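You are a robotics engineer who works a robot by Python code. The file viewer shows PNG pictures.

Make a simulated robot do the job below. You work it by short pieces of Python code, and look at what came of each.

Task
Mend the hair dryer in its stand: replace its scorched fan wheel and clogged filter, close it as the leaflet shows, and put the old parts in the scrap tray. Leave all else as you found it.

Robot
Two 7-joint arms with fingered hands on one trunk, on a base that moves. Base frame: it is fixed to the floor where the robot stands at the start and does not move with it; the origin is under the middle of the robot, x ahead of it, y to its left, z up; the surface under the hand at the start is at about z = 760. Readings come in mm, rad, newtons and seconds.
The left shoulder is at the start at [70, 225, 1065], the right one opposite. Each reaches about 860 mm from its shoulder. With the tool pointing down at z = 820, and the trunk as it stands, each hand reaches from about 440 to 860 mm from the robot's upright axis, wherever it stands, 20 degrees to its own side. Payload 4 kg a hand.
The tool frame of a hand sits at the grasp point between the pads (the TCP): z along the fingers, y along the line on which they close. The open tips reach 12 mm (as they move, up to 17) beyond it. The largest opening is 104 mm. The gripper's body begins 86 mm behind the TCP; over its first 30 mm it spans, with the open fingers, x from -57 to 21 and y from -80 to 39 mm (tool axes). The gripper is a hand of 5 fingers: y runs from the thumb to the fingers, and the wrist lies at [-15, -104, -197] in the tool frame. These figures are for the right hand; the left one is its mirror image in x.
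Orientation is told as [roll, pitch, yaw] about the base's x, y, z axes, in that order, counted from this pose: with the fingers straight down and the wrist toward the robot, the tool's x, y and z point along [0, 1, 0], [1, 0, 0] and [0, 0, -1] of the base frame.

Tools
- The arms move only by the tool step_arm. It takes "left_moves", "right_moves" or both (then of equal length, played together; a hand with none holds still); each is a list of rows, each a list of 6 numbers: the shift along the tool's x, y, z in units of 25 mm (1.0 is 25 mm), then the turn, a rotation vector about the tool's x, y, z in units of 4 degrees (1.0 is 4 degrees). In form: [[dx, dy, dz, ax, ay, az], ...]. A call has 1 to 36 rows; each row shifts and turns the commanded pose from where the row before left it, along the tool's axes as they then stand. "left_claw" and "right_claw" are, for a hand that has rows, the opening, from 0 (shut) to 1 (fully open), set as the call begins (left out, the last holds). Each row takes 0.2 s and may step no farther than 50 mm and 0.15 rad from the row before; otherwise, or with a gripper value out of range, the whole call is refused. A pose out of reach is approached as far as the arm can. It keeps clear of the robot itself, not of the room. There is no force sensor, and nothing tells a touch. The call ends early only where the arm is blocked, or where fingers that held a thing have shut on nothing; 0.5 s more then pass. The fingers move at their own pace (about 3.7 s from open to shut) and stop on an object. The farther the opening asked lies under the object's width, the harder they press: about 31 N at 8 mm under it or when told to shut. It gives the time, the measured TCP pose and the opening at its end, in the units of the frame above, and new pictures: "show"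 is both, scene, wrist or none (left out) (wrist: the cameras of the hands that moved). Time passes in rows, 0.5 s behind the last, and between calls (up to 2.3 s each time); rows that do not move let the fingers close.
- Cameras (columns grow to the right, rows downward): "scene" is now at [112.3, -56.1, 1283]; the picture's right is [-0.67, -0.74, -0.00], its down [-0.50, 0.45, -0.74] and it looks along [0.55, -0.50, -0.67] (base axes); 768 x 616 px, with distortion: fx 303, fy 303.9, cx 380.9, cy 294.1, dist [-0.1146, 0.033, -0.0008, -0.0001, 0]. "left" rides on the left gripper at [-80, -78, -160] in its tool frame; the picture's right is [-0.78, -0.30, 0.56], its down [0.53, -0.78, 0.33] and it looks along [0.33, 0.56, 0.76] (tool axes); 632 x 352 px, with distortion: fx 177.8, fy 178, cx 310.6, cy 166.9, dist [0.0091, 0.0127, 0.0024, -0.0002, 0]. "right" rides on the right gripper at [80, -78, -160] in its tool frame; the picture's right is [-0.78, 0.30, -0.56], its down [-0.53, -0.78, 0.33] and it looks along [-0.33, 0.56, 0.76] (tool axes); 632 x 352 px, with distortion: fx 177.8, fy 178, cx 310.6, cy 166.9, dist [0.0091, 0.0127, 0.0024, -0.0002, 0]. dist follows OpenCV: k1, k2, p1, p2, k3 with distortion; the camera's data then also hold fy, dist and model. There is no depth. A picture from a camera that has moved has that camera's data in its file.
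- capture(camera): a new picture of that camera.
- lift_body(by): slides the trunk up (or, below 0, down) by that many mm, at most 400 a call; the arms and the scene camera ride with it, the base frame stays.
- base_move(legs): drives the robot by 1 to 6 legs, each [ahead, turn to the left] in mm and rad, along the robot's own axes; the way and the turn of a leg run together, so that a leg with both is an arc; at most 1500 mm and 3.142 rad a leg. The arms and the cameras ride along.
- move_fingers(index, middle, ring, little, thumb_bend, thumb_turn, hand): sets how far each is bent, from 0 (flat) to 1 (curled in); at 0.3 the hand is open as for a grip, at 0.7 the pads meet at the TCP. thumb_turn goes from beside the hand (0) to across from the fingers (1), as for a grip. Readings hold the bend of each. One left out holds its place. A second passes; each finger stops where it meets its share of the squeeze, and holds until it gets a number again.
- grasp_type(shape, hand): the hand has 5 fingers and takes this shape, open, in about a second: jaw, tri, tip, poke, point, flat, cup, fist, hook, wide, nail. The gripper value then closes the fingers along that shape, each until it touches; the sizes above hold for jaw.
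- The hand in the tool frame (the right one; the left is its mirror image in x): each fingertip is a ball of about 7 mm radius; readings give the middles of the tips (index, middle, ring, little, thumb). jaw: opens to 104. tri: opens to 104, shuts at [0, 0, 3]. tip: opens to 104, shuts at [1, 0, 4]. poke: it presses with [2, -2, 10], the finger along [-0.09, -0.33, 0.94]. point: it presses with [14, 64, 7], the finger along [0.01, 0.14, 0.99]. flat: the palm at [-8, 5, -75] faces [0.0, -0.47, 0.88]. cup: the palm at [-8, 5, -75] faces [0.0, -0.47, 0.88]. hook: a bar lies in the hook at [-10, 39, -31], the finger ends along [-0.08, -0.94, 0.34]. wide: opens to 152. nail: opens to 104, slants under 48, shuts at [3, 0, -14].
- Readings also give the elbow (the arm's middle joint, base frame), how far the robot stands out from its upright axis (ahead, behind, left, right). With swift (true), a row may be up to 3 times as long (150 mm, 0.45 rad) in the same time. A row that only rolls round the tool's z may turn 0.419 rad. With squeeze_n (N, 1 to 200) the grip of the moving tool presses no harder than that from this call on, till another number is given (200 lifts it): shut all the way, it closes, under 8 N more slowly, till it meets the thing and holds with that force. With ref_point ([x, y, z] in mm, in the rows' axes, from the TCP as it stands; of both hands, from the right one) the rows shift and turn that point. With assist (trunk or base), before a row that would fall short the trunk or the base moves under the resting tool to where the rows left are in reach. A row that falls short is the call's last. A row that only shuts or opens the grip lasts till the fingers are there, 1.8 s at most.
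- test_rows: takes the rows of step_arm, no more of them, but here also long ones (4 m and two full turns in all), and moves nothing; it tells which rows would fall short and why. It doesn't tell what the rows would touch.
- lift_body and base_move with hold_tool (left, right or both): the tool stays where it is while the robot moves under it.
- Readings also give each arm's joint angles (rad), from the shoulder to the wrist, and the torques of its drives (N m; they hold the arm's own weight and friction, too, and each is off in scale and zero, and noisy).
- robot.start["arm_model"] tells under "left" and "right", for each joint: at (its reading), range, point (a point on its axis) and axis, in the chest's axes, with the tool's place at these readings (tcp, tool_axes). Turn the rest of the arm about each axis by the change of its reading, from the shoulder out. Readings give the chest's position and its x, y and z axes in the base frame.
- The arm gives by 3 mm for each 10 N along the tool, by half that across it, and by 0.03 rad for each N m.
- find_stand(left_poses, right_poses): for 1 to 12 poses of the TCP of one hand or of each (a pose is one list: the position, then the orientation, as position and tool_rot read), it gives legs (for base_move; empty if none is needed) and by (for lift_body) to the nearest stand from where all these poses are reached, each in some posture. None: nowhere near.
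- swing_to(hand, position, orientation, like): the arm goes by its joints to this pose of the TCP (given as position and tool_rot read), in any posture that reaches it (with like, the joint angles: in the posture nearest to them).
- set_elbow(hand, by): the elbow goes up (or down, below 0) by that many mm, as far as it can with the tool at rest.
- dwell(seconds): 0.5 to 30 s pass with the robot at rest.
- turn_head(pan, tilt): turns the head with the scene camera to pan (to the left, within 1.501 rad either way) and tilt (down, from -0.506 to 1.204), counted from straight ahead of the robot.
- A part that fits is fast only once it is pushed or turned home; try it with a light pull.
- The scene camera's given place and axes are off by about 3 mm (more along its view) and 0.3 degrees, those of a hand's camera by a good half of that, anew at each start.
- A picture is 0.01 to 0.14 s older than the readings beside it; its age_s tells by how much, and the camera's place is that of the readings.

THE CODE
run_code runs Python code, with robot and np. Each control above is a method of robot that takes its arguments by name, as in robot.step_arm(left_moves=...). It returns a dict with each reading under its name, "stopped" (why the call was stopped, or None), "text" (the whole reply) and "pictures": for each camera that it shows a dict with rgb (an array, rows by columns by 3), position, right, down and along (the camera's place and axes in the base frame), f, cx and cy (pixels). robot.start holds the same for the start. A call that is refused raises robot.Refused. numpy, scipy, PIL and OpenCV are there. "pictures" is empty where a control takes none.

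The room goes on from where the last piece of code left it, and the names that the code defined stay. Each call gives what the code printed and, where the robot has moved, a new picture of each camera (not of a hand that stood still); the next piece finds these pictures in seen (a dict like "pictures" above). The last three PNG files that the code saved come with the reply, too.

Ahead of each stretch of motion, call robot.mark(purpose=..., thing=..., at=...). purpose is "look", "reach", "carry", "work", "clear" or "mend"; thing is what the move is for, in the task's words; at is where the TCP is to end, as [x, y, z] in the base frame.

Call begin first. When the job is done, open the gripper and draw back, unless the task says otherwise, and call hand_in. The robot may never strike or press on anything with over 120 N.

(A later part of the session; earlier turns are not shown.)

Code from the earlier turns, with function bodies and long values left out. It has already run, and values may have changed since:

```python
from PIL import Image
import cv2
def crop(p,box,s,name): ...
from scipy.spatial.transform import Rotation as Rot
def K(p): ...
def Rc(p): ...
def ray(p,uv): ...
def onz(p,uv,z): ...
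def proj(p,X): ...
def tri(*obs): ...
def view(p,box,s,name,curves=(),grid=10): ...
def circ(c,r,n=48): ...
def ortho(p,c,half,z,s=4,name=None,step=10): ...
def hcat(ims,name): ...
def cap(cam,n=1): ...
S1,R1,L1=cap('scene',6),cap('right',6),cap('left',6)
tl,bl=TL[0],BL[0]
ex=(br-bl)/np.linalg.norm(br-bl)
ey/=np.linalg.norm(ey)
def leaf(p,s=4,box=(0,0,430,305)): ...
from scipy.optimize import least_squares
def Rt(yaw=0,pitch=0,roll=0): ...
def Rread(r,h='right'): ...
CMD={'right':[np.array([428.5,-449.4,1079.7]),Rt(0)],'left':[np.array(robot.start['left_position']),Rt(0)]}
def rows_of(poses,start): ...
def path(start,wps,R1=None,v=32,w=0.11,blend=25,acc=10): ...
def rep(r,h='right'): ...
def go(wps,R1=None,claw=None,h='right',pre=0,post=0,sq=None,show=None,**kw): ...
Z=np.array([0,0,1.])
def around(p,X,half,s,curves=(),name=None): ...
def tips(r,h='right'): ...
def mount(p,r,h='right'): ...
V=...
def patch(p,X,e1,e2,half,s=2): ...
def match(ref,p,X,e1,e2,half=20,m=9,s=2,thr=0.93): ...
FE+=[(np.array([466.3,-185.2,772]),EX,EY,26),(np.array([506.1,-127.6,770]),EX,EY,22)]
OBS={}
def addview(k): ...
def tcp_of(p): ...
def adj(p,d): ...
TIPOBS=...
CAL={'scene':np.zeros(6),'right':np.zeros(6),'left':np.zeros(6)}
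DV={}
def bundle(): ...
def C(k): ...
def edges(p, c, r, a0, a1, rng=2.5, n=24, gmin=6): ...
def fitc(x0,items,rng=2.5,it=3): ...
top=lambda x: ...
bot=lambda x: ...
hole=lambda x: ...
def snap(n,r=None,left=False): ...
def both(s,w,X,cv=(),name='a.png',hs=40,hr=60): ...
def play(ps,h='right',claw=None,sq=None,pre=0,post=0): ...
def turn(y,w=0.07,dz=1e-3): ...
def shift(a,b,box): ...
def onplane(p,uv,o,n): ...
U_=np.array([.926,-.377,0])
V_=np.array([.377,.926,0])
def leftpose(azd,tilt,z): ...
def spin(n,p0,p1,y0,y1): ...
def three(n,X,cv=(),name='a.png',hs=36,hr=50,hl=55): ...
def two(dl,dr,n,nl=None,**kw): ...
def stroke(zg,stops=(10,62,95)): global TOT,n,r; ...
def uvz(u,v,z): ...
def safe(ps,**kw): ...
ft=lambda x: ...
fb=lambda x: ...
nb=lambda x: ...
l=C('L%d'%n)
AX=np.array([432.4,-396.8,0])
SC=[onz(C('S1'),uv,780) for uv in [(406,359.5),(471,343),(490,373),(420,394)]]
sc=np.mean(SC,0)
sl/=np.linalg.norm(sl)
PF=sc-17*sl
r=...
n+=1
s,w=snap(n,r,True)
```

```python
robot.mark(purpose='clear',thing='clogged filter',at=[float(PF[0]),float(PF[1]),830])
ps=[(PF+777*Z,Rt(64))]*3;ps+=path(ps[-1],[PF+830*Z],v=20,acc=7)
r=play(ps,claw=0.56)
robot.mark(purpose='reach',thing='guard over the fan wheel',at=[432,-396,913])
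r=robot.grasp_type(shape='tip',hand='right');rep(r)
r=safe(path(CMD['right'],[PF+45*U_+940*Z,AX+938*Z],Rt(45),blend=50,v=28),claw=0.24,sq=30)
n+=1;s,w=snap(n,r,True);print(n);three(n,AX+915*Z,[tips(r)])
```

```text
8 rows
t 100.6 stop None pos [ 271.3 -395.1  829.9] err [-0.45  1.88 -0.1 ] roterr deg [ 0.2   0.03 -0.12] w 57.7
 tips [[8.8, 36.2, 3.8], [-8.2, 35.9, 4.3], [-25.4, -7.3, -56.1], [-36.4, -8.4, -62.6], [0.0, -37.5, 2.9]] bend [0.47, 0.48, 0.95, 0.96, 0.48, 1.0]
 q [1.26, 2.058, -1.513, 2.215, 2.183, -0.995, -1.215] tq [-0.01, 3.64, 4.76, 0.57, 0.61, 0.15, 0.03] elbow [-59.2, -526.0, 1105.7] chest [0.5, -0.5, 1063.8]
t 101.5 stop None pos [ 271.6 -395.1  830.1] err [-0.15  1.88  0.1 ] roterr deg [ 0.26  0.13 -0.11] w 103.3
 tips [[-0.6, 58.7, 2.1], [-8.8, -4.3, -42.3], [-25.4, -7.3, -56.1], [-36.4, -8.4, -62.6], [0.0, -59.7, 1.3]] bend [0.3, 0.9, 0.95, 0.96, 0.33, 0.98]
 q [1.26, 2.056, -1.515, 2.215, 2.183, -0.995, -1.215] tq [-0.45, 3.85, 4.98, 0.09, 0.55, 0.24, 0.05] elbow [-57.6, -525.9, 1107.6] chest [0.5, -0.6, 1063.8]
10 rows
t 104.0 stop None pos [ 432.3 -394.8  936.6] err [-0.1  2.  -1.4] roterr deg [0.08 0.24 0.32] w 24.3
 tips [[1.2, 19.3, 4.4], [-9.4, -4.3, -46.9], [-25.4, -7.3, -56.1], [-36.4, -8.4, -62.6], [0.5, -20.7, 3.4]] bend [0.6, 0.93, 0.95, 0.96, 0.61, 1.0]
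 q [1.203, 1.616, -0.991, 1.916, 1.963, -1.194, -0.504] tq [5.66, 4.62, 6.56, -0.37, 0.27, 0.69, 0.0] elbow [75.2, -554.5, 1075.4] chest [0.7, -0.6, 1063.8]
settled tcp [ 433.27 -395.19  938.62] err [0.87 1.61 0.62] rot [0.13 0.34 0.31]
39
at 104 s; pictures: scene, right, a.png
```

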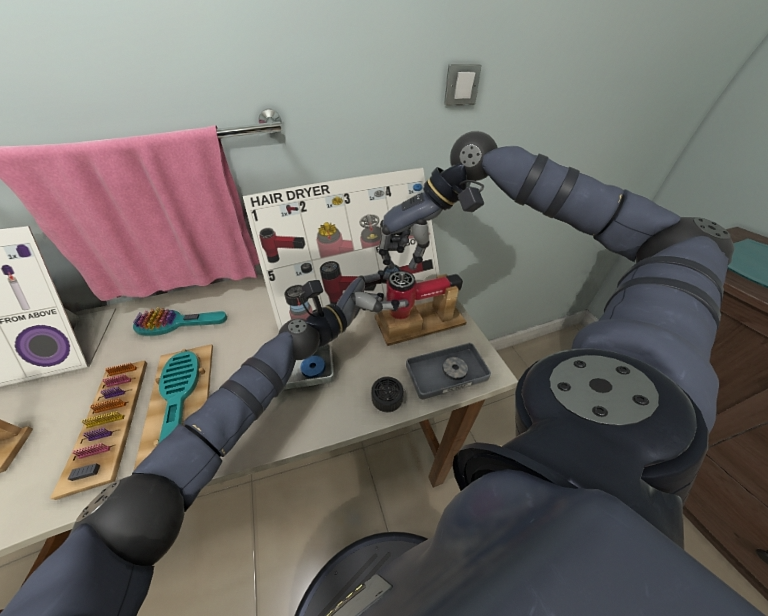

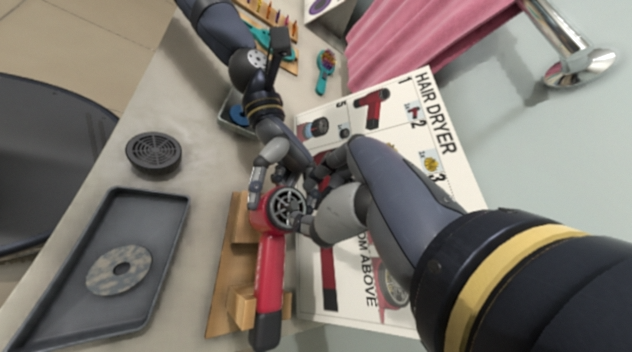

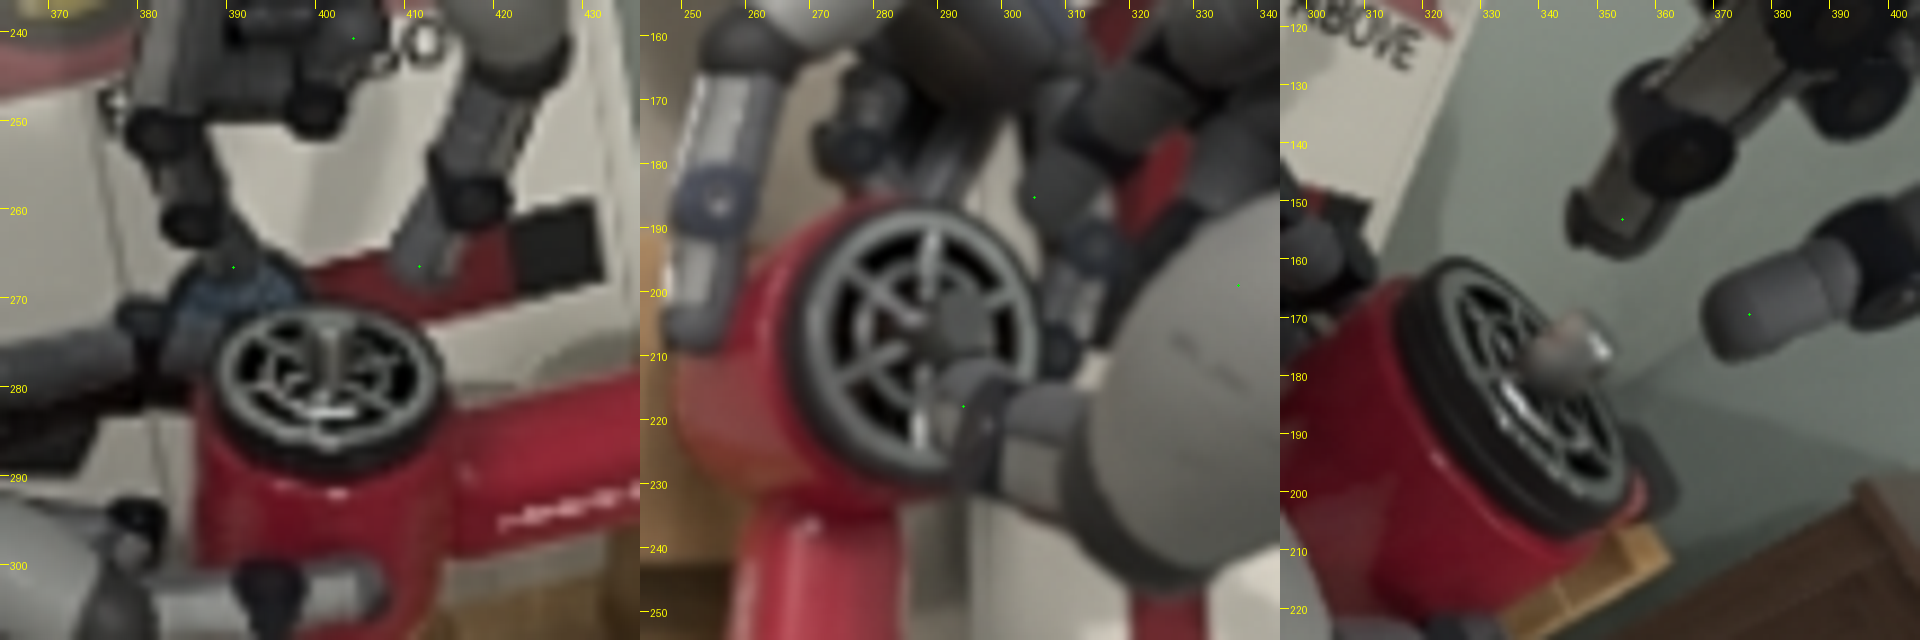

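```python
import time
from scipy.sparse import lil_matrix
# features: corner-rich patches on the leaflet
g=np.array(leaf(S1,2).convert('L'));cs=cv2.goodFeaturesToTrack(cv2.GaussianBlur(g,(0,0),2),70,0.03,26,blockSize=15)[:,0]/2
for u,v in cs:
    if not(u>262 and v>195) and not(u>335 and v<45) and 12<u<410 and 12<v<290: FE.insert(-1,(tl+u*ex+v*ey,ex,ey,14))
KS=['S1','R1','L1','S2','R2','R3','R7','R9','R10','R22','L12','L13','R35','S39','R39','L39']
OBS.clear()
for k in KS:addview(k)
def bundle(ks):
    pts={}
    for (k,i),uv in OBS.items():
        if k in ks: pts.setdefault(i,{})[k]=(uv,0.2)
    pts={i:o for i,o in pts.items() if len({V[k][0] if V[k][0]=='scene' else k for k in o})>2};ids=list(pts)
    X0=np.array([tri(*[(C(k),uv) for k,(uv,_) in pts[i].items()])[0] for i in ids])
    per={k:([j for j,i in enumerate(ids) if k in pts[i]]) for k in ks};UV={k:np.array([pts[ids[j]][k][0] for j in per[k]]) for k in ks}
    cams=['scene','right','left'];pri=np.r_[2.5,2.5,4,.25,.25,.25,[1.8,1.8,2.5,.17,.17,.17]*2]
    pv=np.concatenate([[.5]*3+[.03]*3 if V[k][0]=='scene' else [.8]*3+[.1]*3 for k in ks])
    def f(x):
        Cc=dict(zip(cams,x[:18].reshape(3,6)));D=dict(zip(ks,x[18:18+6*len(ks)].reshape(-1,6)));X=x[18+6*len(ks):].reshape(-1,3)
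        out=[x[:18]/pri,x[18:18+6*len(ks)]/pv];A={k:adj(adj(V[k][1],D[k]),Cc[V[k][0]]) for k in ks}
        for k in ks:
            if per[k]:
                e=((proj(A[k],X[per[k]])-UV[k])/.2).ravel();out.append(np.sign(e)*np.sqrt(2*np.log1p(e*e/2)))
        for k,kr,t,uv in TIPOBS:
            o,R=tcp_of(adj(V[kr][1],D[kr]));out.append((proj(A[k],o+R@t)[0]-uv)/1.2)
        return np.concatenate(out)
    s=least_squares(f,np.r_[CAL['scene'],CAL['right'],CAL['left'],np.zeros(6*len(ks)),X0.ravel()],x_scale='jac',max_nfev=10)
    CAL.update(zip(cams,s.x[:18].reshape(3,6)));DV.update(zip(ks,s.x[18:18+6*len(ks)].reshape(-1,6)))
    print('rms',np.sqrt(np.mean(s.fun**2)),CAL,'sd',np.sqrt(np.diag(np.linalg.inv(s.jac.T@s.jac)))[:18],'tipres',s.fun[-2*len(TIPOBS):]*1.2)
    return dict(zip(ids,s.x[18+6*len(ks):].reshape(-1,3)))
t0=time.time();CAL0={k:v.copy() for k,v in CAL.items()};XP=bundle(KS);print(time.time()-t0)
for k in KS:print(k,DV[k])
```

```text
S1 89
R1 73
L1 35
S2 70
R2 50
R3 51
R7 38
R9 16
R10 5
R22 28
L12 23
L13 22
R35 41
S39 59
R39 42
L39 20
rms 0.305218509401256 {'scene': array([-1.75,  1.01,  0.52, -0.08, -0.07, -0.27]), 'right': array([ 4.18,  1.06,  1.71, -0.01,  0.04, -0.01]), 'left': array([ 1.12,  0.94, -3.25,  0.08, -0.05, -0.11])} sd [1.31 1.53 1.48 0.13 0.11 0.08 0.49 0.51 0.6  0.09 0.07 0.08 0.82 0.68 0.63 0.08 0.1  0.09] tipres [ 0.13 -0.72  0.31 -0.36  0.49  0.57  0.71 -0.69 -0.   -0.77  0.27 -0.06  0.16  0.06  0.84  0.07  0.7  -0.13]
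5.685189485549927
S1 [-0.    0.03 -0.02 -0.   -0.   -0.  ]
R1 [-0.12 -0.16 -0.12 -0.02  0.06  0.03]
L1 [-0.07  0.59  0.28  0.04  0.06 -0.01]
S2 [-0.    0.05  0.09  0.   -0.   -0.  ]
R2 [-0.16 -0.16  0.57 -0.01 -0.02  0.09]
R3 [ 0.22  0.62  0.41  0.04  0.02 -0.01]
R7 [-0.41  0.52  0.14  0.05  0.01  0.01]
R9 [ 0.18  1.02 -0.2   0.06 -0.13 -0.21]
R10 [-0.03  0.34 -0.64  0.04 -0.04 -0.03]
R22 [-1.13 -0.41 -1.08 -0.09  0.07  0.18]
L12 [ 0.14  0.27 -0.05 -0.03 -0.06  0.02]
L13 [-0.08 -0.14 -0.82  0.04 -0.   -0.04]
R35 [ 0.5   0.1  -0.31 -0.   -0.05 -0.01]
S39 [ 0.02  0.02 -0.1  -0.   -0.    0.  ]
R39 [-0.38 -0.47  0.48 -0.05  0.04 -0.04]
L39 [ 0.62 -0.45  0.39 -0.02 -0.03  0.  ]
at 104 s; pictures: none, as the robot has not moved
```

```python
def loc(k):
    cam,p,_=V[k];X=[];uv=[]
    for i in XP:
        Xf,e1,e2,hf=FE[i];m=match(S1,p,Xf,e1,e2,hf)
        if m is not None:X.append(XP[i]);uv.append(m)
    if len(X)<6: print(k,'few',len(X));return C(k)
    pv=np.array([.8]*3+[.05]*3 if cam=='scene' else [.8]*3+[.1]*3)
    s=least_squares(lambda d:np.r_[d/pv,((proj(adj(adj(p,d),CAL[cam]),X)-uv)/.2).ravel()],np.zeros(6),loss='soft_l1');DV[k]=s.x
    return C(k)
def tcp(k): return tcp_of(adj(V[k][1],DV.get(k,np.zeros(6))))
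def look(r=None,left=True):
    global n,s,w,l
    n+=1;snap(n,r,left);s,w=loc('S%d'%n),loc('R%d'%n)
    if left:l=loc('L%d'%n)
    o,R=tcp('R%d'%n);print('n',n,'true tcp',o,'err',o-CMD['right'][0],'rot',np.degrees(Rot.from_matrix(R@CMD['right'][1].T).as_rotvec()))
def vt(r,k=None):
    o,R=tcp(k or 'R%d'%n);return o+np.array(r['right_fingertips'])@R.T
s,w,l=C('S39'),C('R39'),C('L39')
xg=fitc([432.5,-396.5,901.5,23.8],[(s,top,-50,50),(s,top,100,260),(w,top,-20,200),(l,top,90,270)],rng=1.5)
print(tri((s,(401.2,273.3)),(w,(293.7,203.7)),(l,(349,174.3))),tcp('R39')[0])
three(39,AX+912*Z,[circ(*top(xg)),circ(xg[:3]+11*Z,5.2,20),vt(r)],hs=25,hr=35,hl=40)
```

```text
fit [ 431.57 -395.4   901.5    23.73] [(24, -1.34, 1.02), (15, 0.02, 0.53), (22, -0.02, 0.45), (24, 0.18, 0.34)]
(array([ 431.69, -394.77,  914.77]), [array([-0.1,  0.3]), array([-0.5,  0.2]), array([ 0.2, -1. ])]) [ 433.28 -394.34  938.15]
at 104 s; pictures: a.png
```

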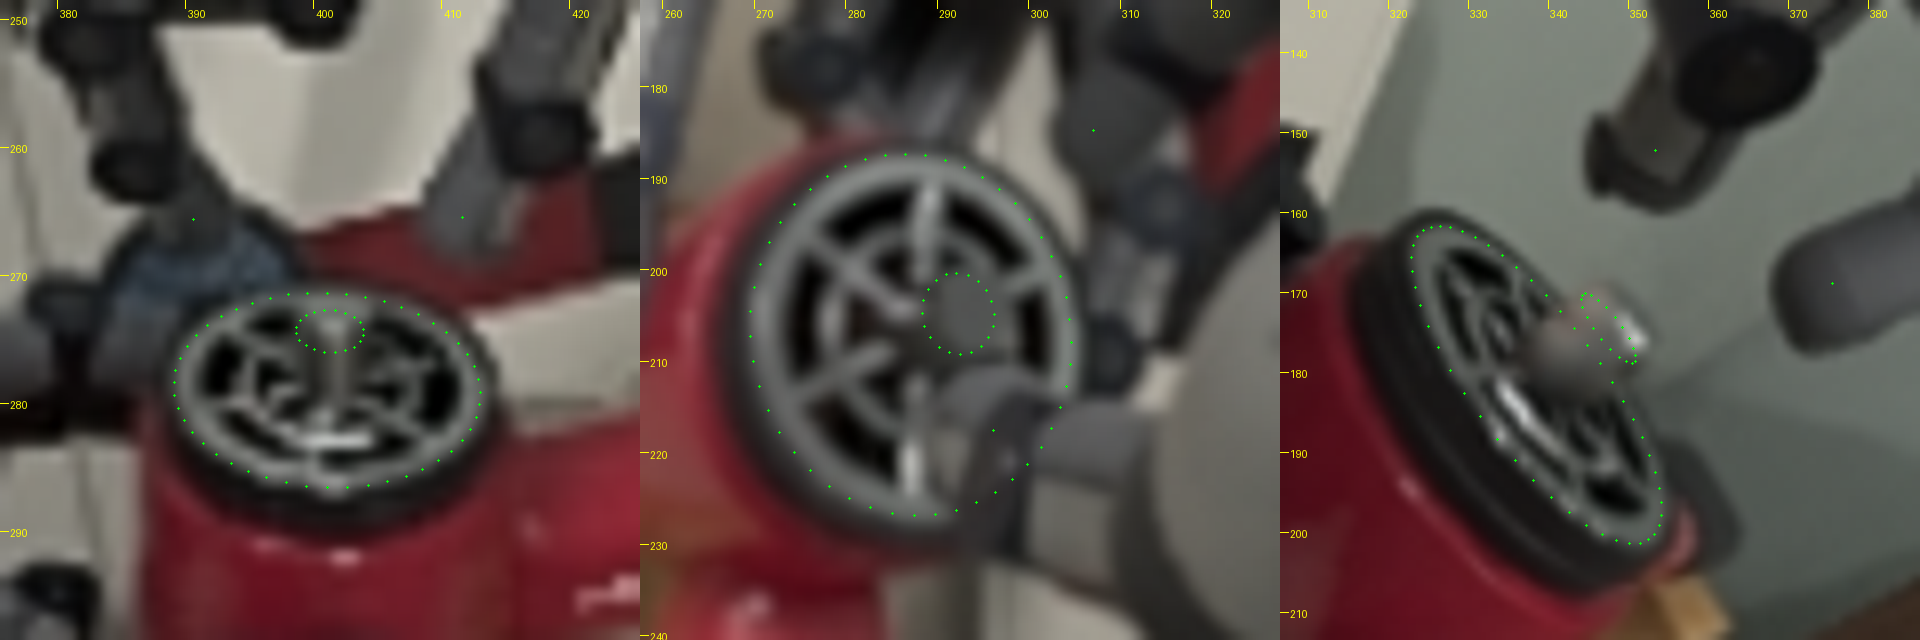

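```python
AX=np.array([431.6,-395.2,0])
r=go([[432.1,-396.6,913.5]],v=9,acc=5,claw=0.2)
look(r);print(vt(r)[[0,4]],vt(r)[[0,4]].mean(0))
three(n,AX+912*Z,[circ(*top(xg)),circ(AX+914.7*Z,5.2,20),vt(r)],hs=25,hr=35,hl=40)
```

```text
4 rows
t 105.2 stop None pos [ 431.9 -394.4  913.1] err [-0.2  2.2 -0.4] roterr deg [0.04 0.2  0.26] w 21.5
 tips [[0.0, 17.1, 3.7], [-9.4, -4.3, -46.9], [-24.6, -6.9, -54.5], [-36.7, -7.6, -61.9], [0.6, -18.9, 3.2]] bend [0.62, 0.93, 0.95, 0.96, 0.62, 1.0]
 q [1.161, 1.634, -1.031, 1.934, 1.957, -1.117, -0.536] tq [6.37, 5.17, 6.21, -0.06, 0.3, 0.54, 0.03] elbow [70.8, -554.5, 1074.8] chest [0.5, -0.6, 1063.8]
settled tcp [ 432.57 -395.46  914.57] err [0.47 1.14 1.07] rot [-0.01  0.17  0.37]
n 40 true tcp [ 433.13 -394.49  914.3 ] err [1.03 2.11 0.8 ] rot [0.1  0.16 0.36]
[[ 445.13 -382.31  910.59]
 [ 419.42 -407.51  911.12]] [ 432.27 -394.91  910.85]
at 105 s; pictures: scene, right, a.png
```

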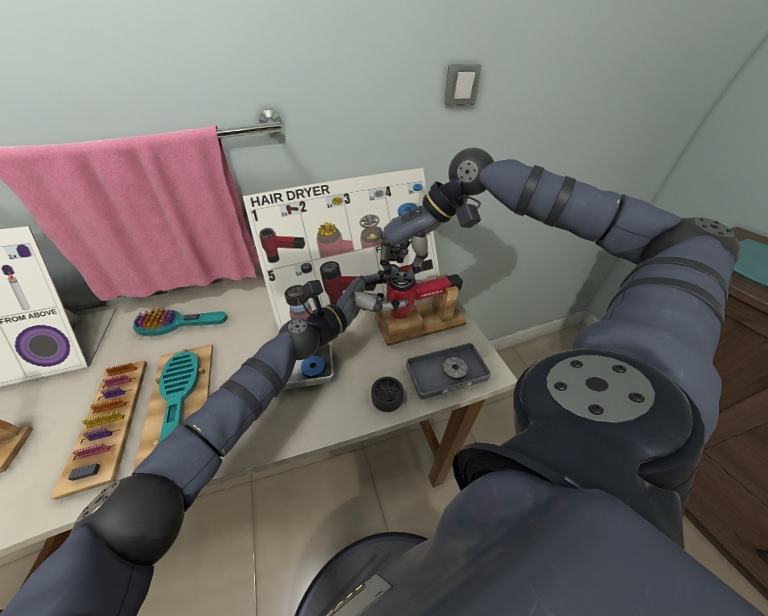

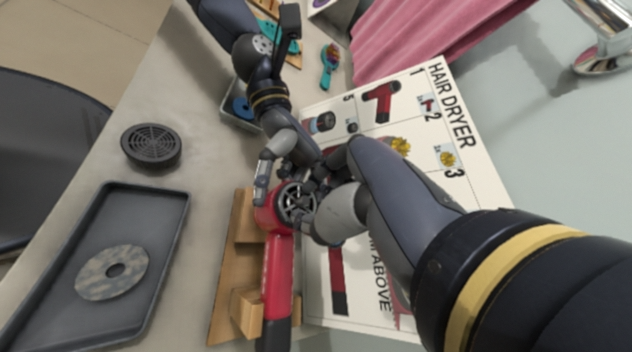

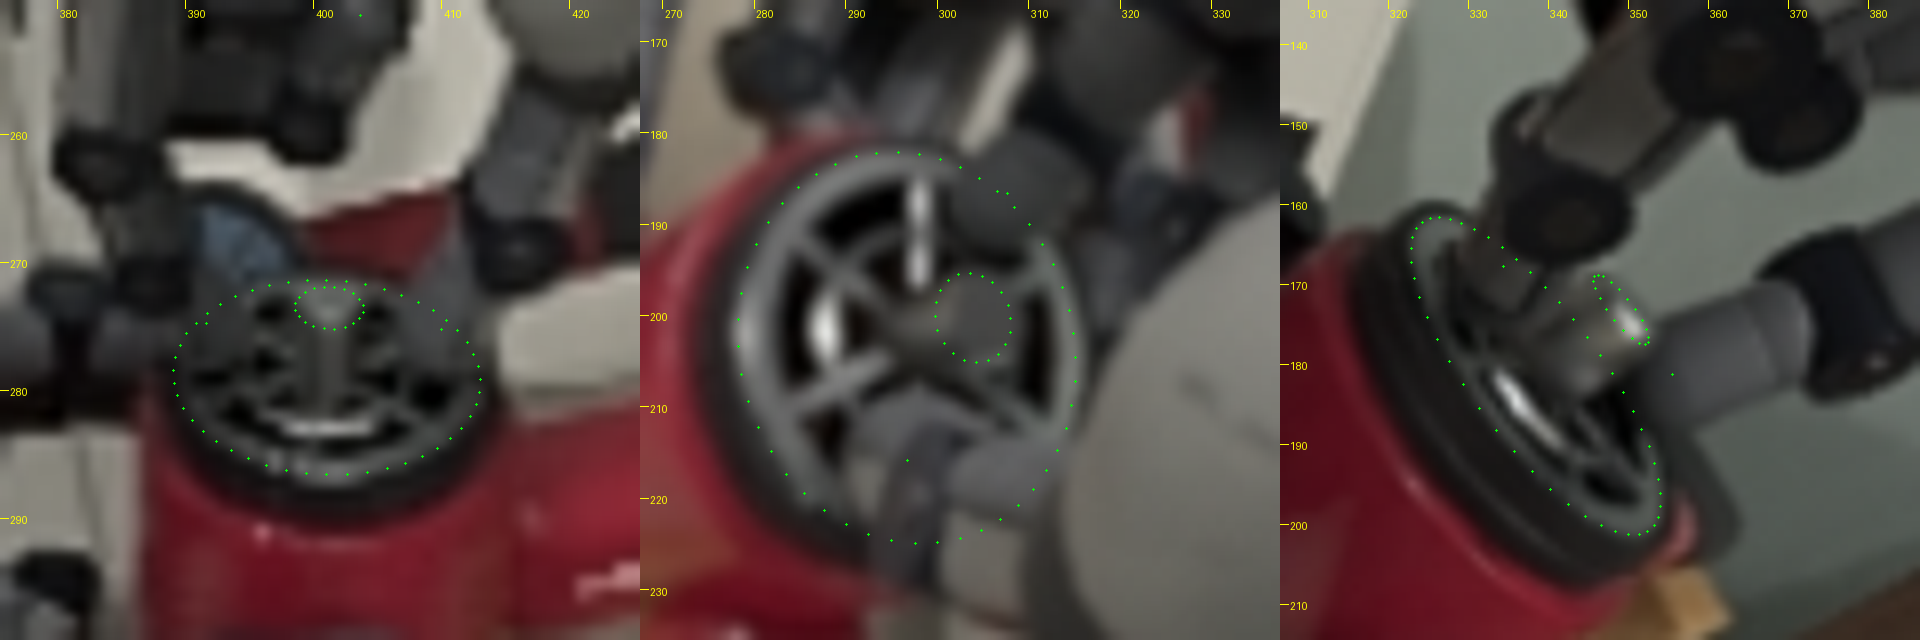

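```python
r=go([CMD['right'][0]+[-0.5,-0.3,-1.5]],claw=0.,sq=12,post=4)
look(r);three(n,AX+912*Z,[circ(*top(xg)),vt(r)],hs=25,hr=35,hl=40);GUARDGRIP=(CMD['right'][0].copy(),n)
PG=uvz(388,-50,0)
robot.mark(purpose='carry',thing='guard over the fan wheel',at=[float(PG[0]),float(PG[1]),774])
r=go([CMD['right'][0]+8*Z],v=3,acc=2)
look(r);three(n,AX+912*Z,[circ(*top(xg)),vt(r)],'b.png',hs=25,hr=35,hl=40)
```

```text
5 rows
t 106.6 stop None pos [ 431.  -394.4  911.4] err [-0.6  2.5 -0.6] roterr deg [0.08 0.24 0.26] w 9.3
 tips [[1.4, 9.8, 3.9], [-9.0, -3.4, -52.3], [-25.0, -6.9, -60.1], [-35.8, -8.1, -65.8], [0.5, -11.9, 1.8]] bend [0.69, 0.96, 0.98, 0.99, 0.66, 1.0]
 q [1.157, 1.637, -1.035, 1.937, 1.957, -1.108, -0.539] tq [5.49, 5.63, 6.28, -0.31, 0.29, 0.57, 0.0] elbow [69.3, -556.6, 1077.0] chest [0.6, -0.6, 1063.8]
settled tcp [ 431.47 -394.49  912.7 ] err [-0.13  2.41  0.7 ] rot [0.16 0.2  0.38]
n 41 true tcp [ 432.53 -394.38  912.3 ] err [0.93 2.52 0.3 ] rot [0.14 0.18 0.35]
4 rows
t 107.7 stop None pos [ 431.2 -395.1  921. ] err [-0.4  1.8  1. ] roterr deg [0.04 0.2  0.26] w 9.3
 tips [[1.4, 9.8, 3.9], [-8.4, -1.8, -58.8], [-24.4, -4.9, -66.1], [-36.6, -6.0, -70.1], [0.5, -11.9, 1.8]] bend [0.68, 1.0, 1.0, 1.0, 0.66, 1.0]
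 q [1.168, 1.634, -1.019, 1.932, 1.962, -1.133, -0.531] tq [6.26, 4.71, 6.52, -0.09, 0.27, 0.49, 0.1] elbow [68.8, -553.4, 1074.9] chest [0.6, -0.6, 1063.8]
settled tcp [ 431.74 -394.73  920.75] err [0.14 2.17 0.75] rot [0.16 0.18 0.25]
n 42 true tcp [ 432.3  -394.84  919.86] err [ 0.7   2.06 -0.14] rot [0.13 0.19 0.25]
at 108 s; pictures: scene, right, a.png, b.png
```

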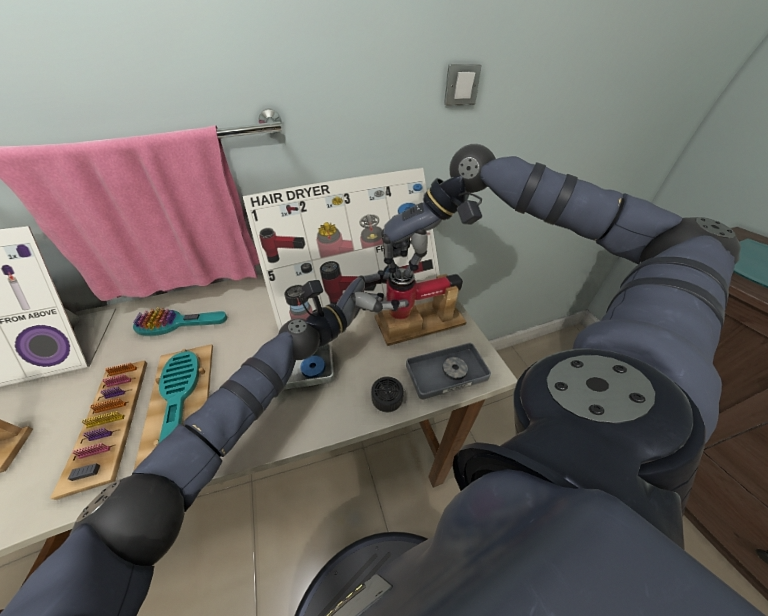

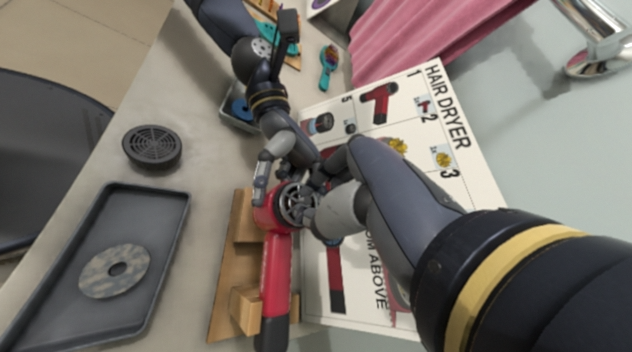

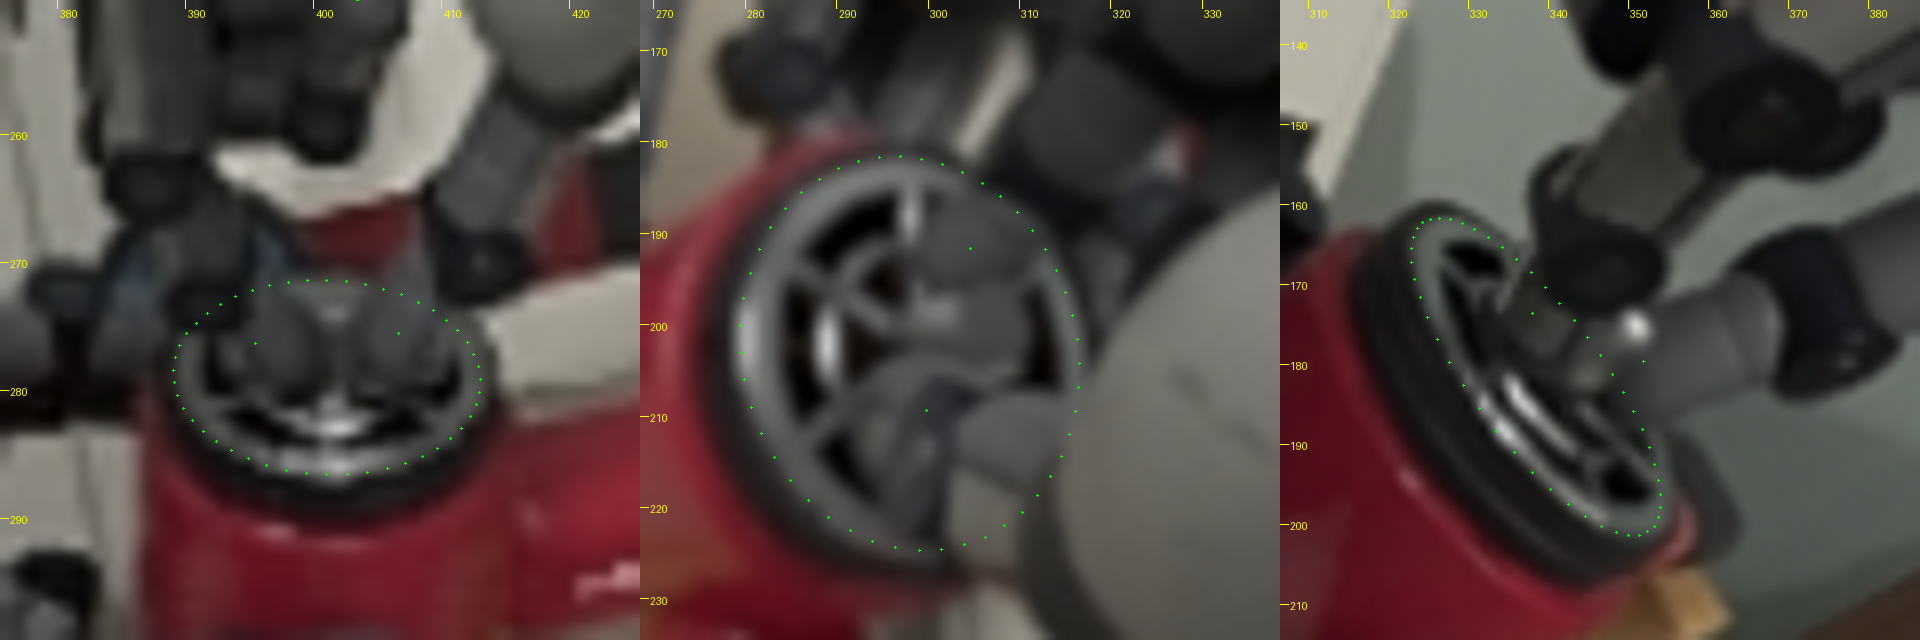

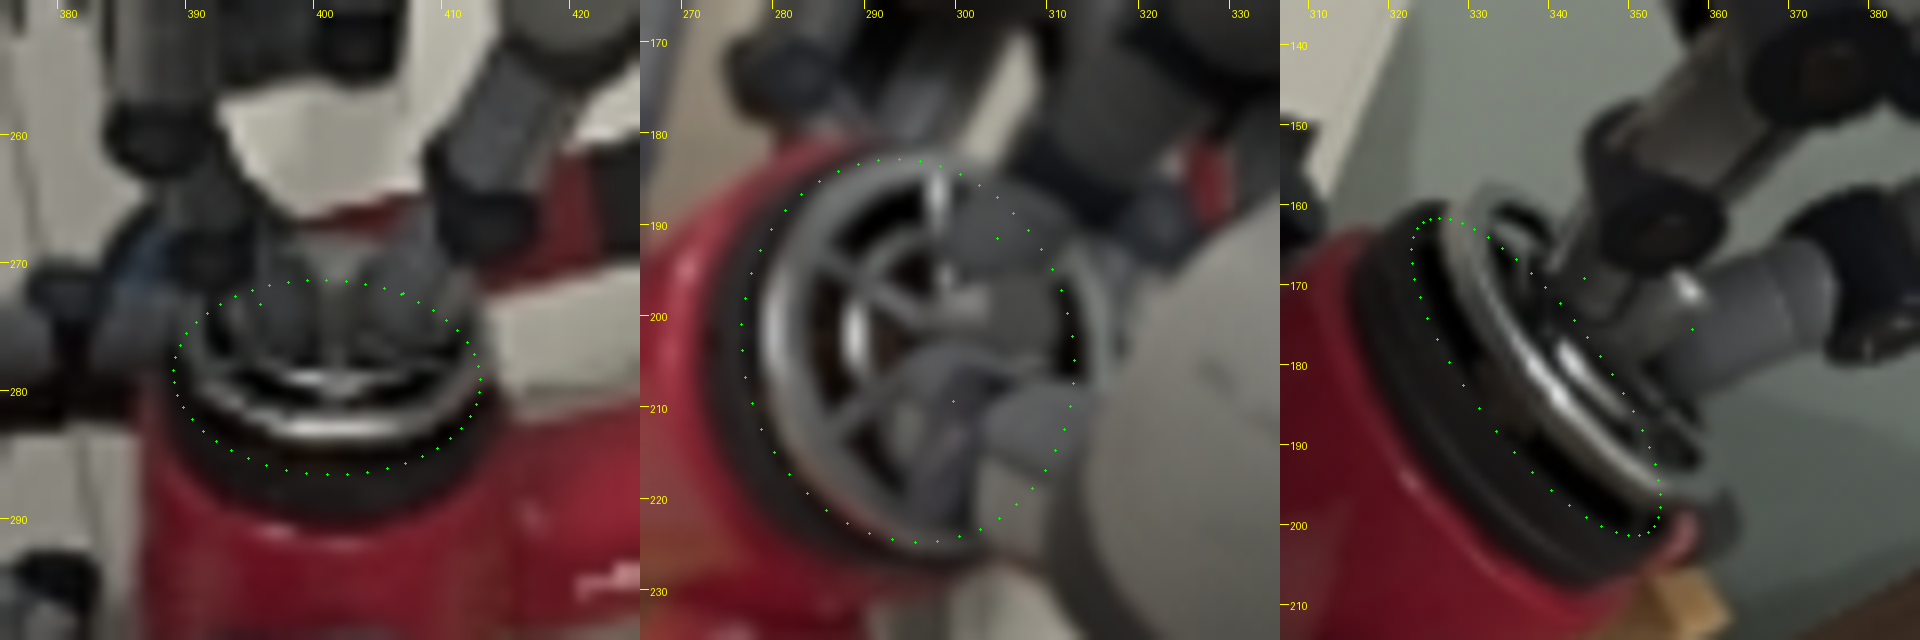

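```python
PG=uvz(385,-46,0)
ps=path(CMD['right'],[AX+942*Z,uvz(425,-180,935),uvz(392,-125,822),PG+812*Z,PG+780*Z],Rt(64),blend=40,v=30,acc=8)
r=safe(ps)
look(r);both(s,w,PG+770*Z,[circ(PG+769*Z,23.7)])
hcat([around(s,AX+895*Z,25,14,[circ(*top(xg))]).point(lambda v:min(255,v*2.5)),around(l,AX+895*Z,40,9,[circ(*top(xg))]).point(lambda v:min(255,v*2.5))],'b.png')
```

```text
15 rows
t 111.1 stop None pos [ 337.1 -187.5  778.4] err [-2.07  0.24 -1.6 ] roterr deg [0.07 0.28 0.06] w 9.6
 tips [[1.4, 9.8, 3.9], [-8.4, -1.8, -58.8], [-24.4, -4.9, -66.1], [-36.6, -6.0, -70.1], [0.5, -11.9, 1.8]] bend [0.68, 1.0, 1.0, 1.0, 0.65, 1.0]
 q [0.97, 1.382, -1.312, 2.431, 1.302, -0.794, -0.086] tq [6.15, 5.4, 4.31, 2.18, -0.02, 0.8, 0.01] elbow [139.8, -544.0, 1023.5] chest [-0.5, 0.6, 1065.7]
settled tcp [ 339.98 -185.62  779.55] err [ 0.82  2.12 -0.45] rot [ 0.29  0.34 -0.01]
R43 few 0
n 43 true tcp [ 339.98 -185.62  779.55] err [ 0.82  2.12 -0.45] rot [ 0.29  0.34 -0.01]
at 111 s; pictures: scene, right, a.png, b.png
```

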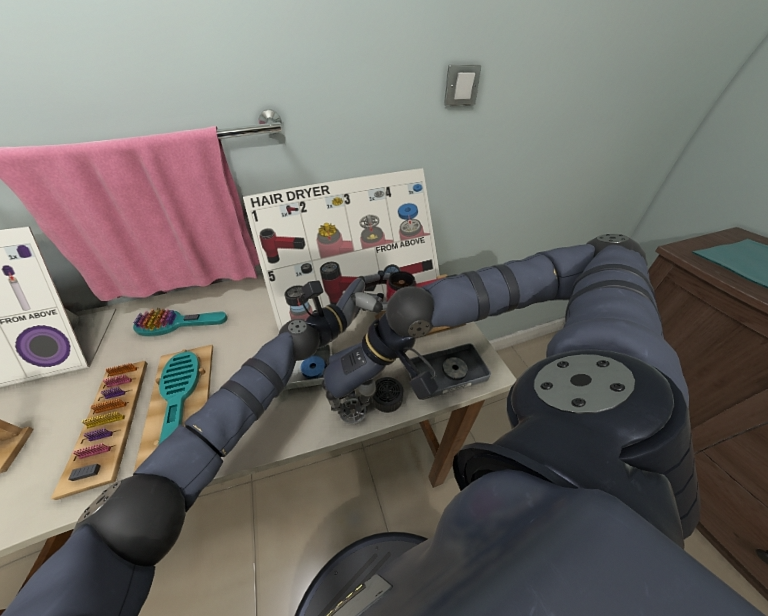

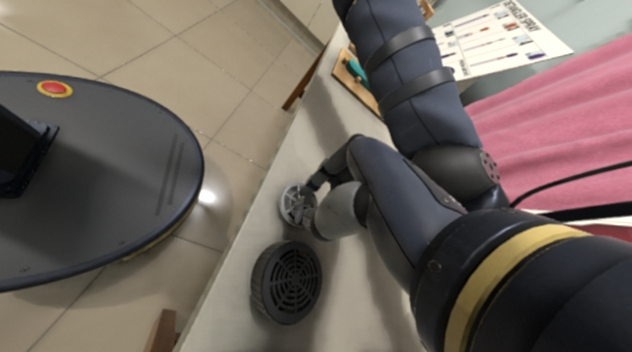

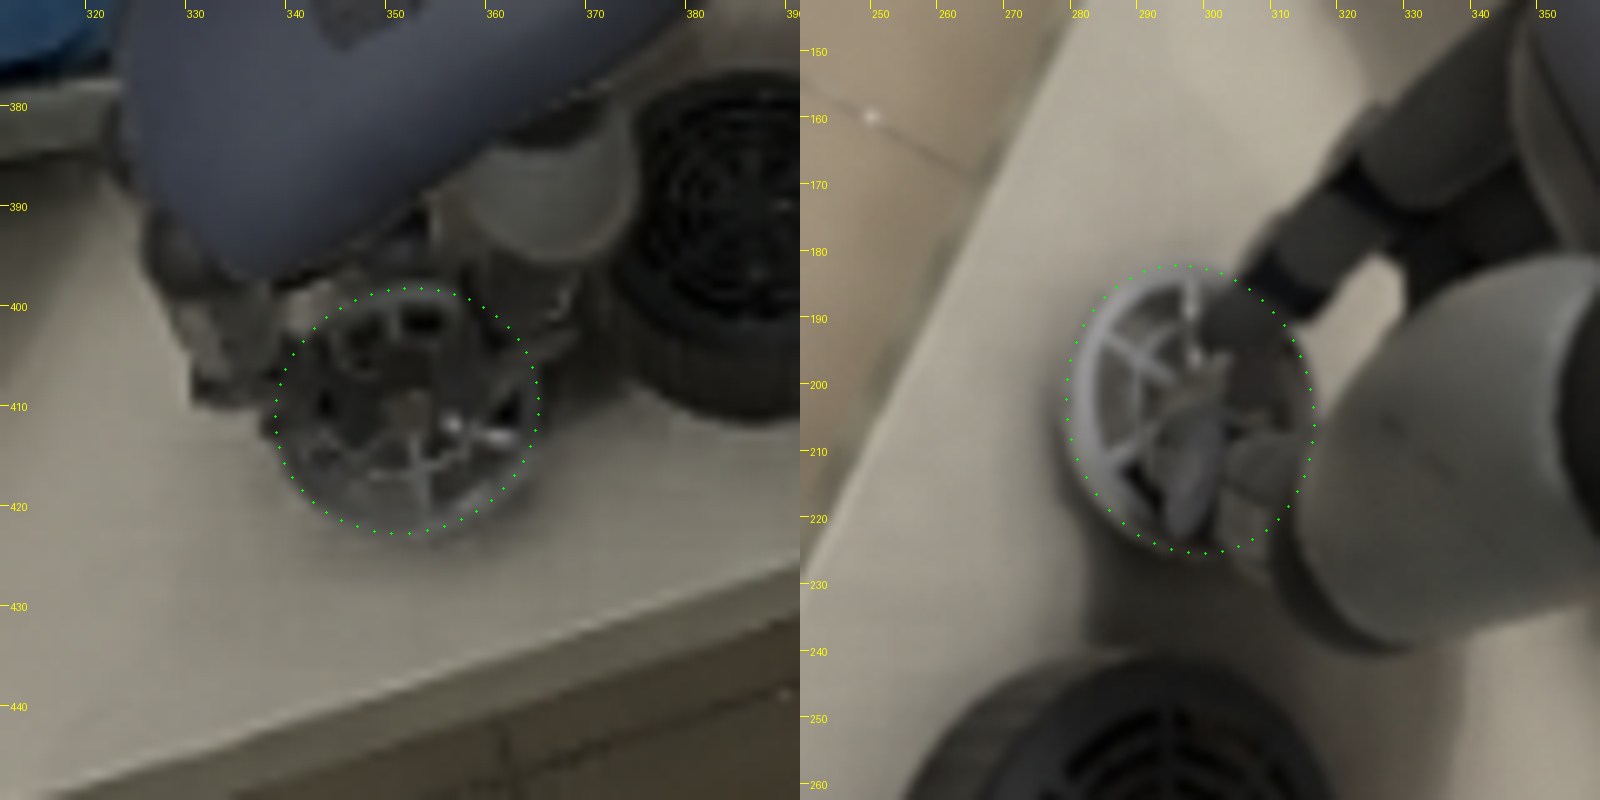

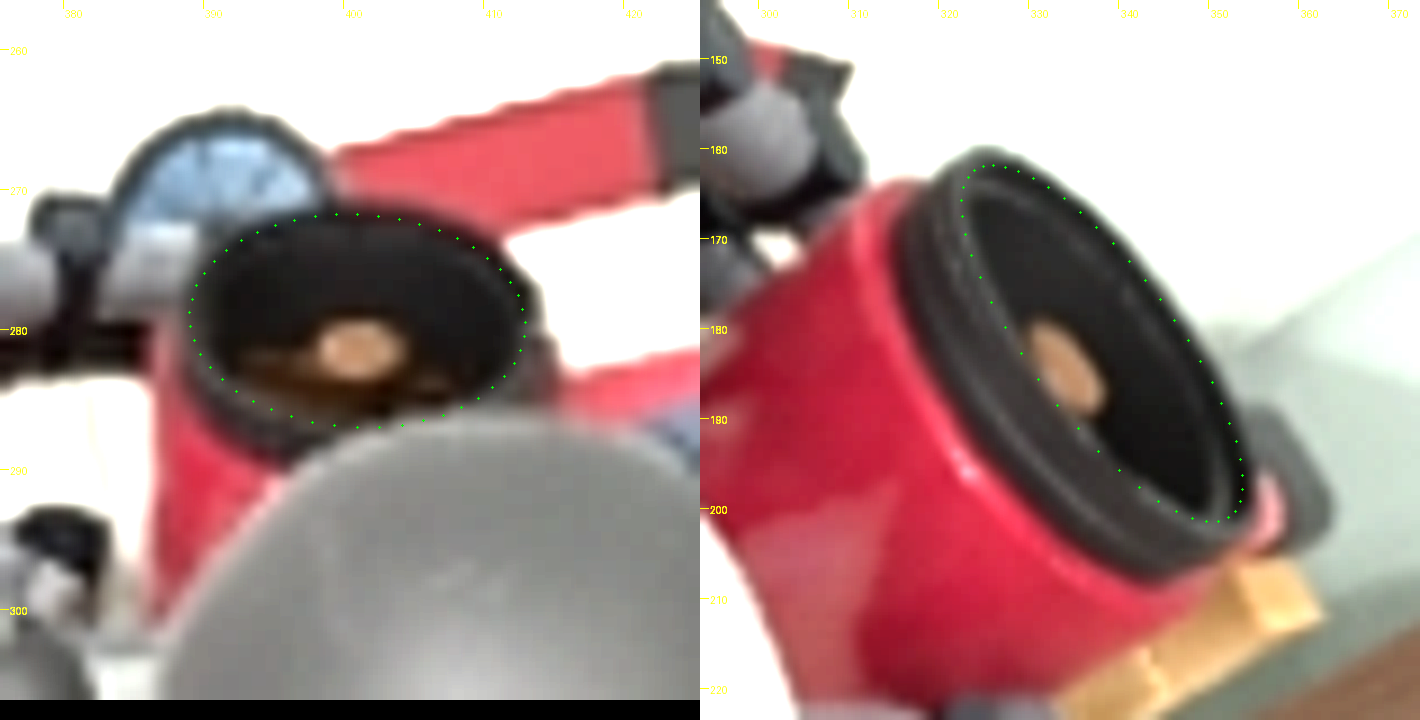

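```python
HUB=tri((s,(401.1,281.3)),(l,(334,184.3)));print(HUB);HUB=HUB[0]
r=go([PG+773.3*Z],v=3,acc=3)
robot.mark(purpose='clear',thing='guard over the fan wheel',at=[float(PG[0]),float(PG[1]),812])
r=go(None,claw=0.19,post=1)
look(r,False);both(s,w,PG+770*Z,[circ(PG+763.5*Z,23.7)],'b.png')
robot.mark(purpose='reach',thing='scorched fan wheel',at=[432,-396,895])
r=safe(path(CMD['right'],[PG+812*Z,uvz(392,-125,822),uvz(425,-185,935),[431.6,-396.9,938],[431.6,-396.9,917]],Rt(45),blend=40,v=32,acc=8))
look(r)
xh=fitc([*HUB,5.9],[(s,top,0,345),(w,top,0,345),(l,top,-100,100)],rng=1.5);print(vt(r)[[0,4]],vt(r)[[0,4]].mean(0))
three(n,AX+905*Z,[circ(*top(xg)),circ(HUB,5.9,16),vt(r)],hs=25,hr=35,hl=40);Image.open('a.png').point(lambda v:min(255,v*1.8)).save('a.png')
```

```text
(array([ 431.59, -395.97,  895.24]), [array([-0. ,  0.2]), array([ 0.2, -0.4])])
3 rows
t 111.9 stop None pos [ 339.3 -187.   773.5] err [0.13 0.74 0.2 ] roterr deg [0.13 0.13 0.06] w 9.6
 tips [[1.4, 9.8, 3.9], [-8.4, -1.8, -58.8], [-24.4, -4.9, -66.1], [-36.6, -6.0, -70.1], [1.1, -11.5, 2.4]] bend [0.68, 1.0, 1.0, 1.0, 0.65, 1.0]
 q [0.955, 1.379, -1.321, 2.424, 1.281, -0.778, -0.086] tq [6.24, 4.83, 4.22, 2.35, -0.03, 0.7, -0.01] elbow [139.8, -545.9, 1023.0] chest [-0.5, 0.6, 1065.7]
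1 rows
t 113.4 stop None pos [ 339.  -187.1  773.2] err [-0.17  0.64 -0.1 ] roterr deg [0.02 0.18 0.06] w 17.8
 tips [[0.1, 15.7, 4.8], [-8.3, -2.4, -57.9], [-25.2, -4.9, -65.5], [-36.6, -6.0, -70.1], [-0.1, -15.3, 2.2]] bend [0.63, 1.0, 1.0, 1.0, 0.63, 1.0]
 q [0.955, 1.379, -1.321, 2.424, 1.281, -0.78, -0.086] tq [6.65, 4.92, 4.58, 2.85, 0.01, 0.68, 0.02] elbow [139.8, -545.9, 1023.0] chest [-0.5, 0.6, 1065.7]
settled tcp [ 339.06 -185.28  773.49] err [-0.11  2.46  0.19] rot [0.35 0.23 0.03]
R44 few 0
n 44 true tcp [ 339.06 -185.28  773.49] err [-0.11  2.46  0.19] rot [0.35 0.23 0.03]
15 rows
t 116.9 stop None pos [ 432.1 -394.6  916.6] err [ 0.5  2.3 -0.4] roterr deg [ 0.12 -0.2   0.32] w 18.9
 tips [[0.7, 16.9, 4.0], [-9.1, -2.9, -48.4], [-24.6, -7.0, -54.5], [-35.9, -8.3, -61.5], [0.4, -18.6, 3.4]] bend [0.62, 0.93, 0.95, 0.96, 0.63, 1.0]
 q [1.173, 1.639, -1.044, 1.936, 1.96, -1.11, -0.541] tq [5.74, 5.15, 6.27, -0.01, 0.23, 0.7, 0.01] elbow [67.8, -555.3, 1076.2] chest [-0.6, 0.6, 1066.1]
settled tcp [ 432.23 -394.51  915.93] err [ 0.63  2.39 -1.07] rot [ 0.24 -0.32  0.3 ]
n 45 true tcp [ 433.03 -395.34  916.91] err [ 1.43  1.56 -0.09] rot [ 0.13 -0.31  0.28]
fit [ 431.31 -395.67  895.32    6.03] [(24, -0.01, 0.22), (23, 0.09, 0.35), (24, -0.11, 0.23)]
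[[ 444.44 -382.83  913.  ]
 [ 419.67 -408.27  913.41]] [ 432.06 -395.55  913.2 ]
at 117 s; pictures: scene, right, b.png, a.png
```

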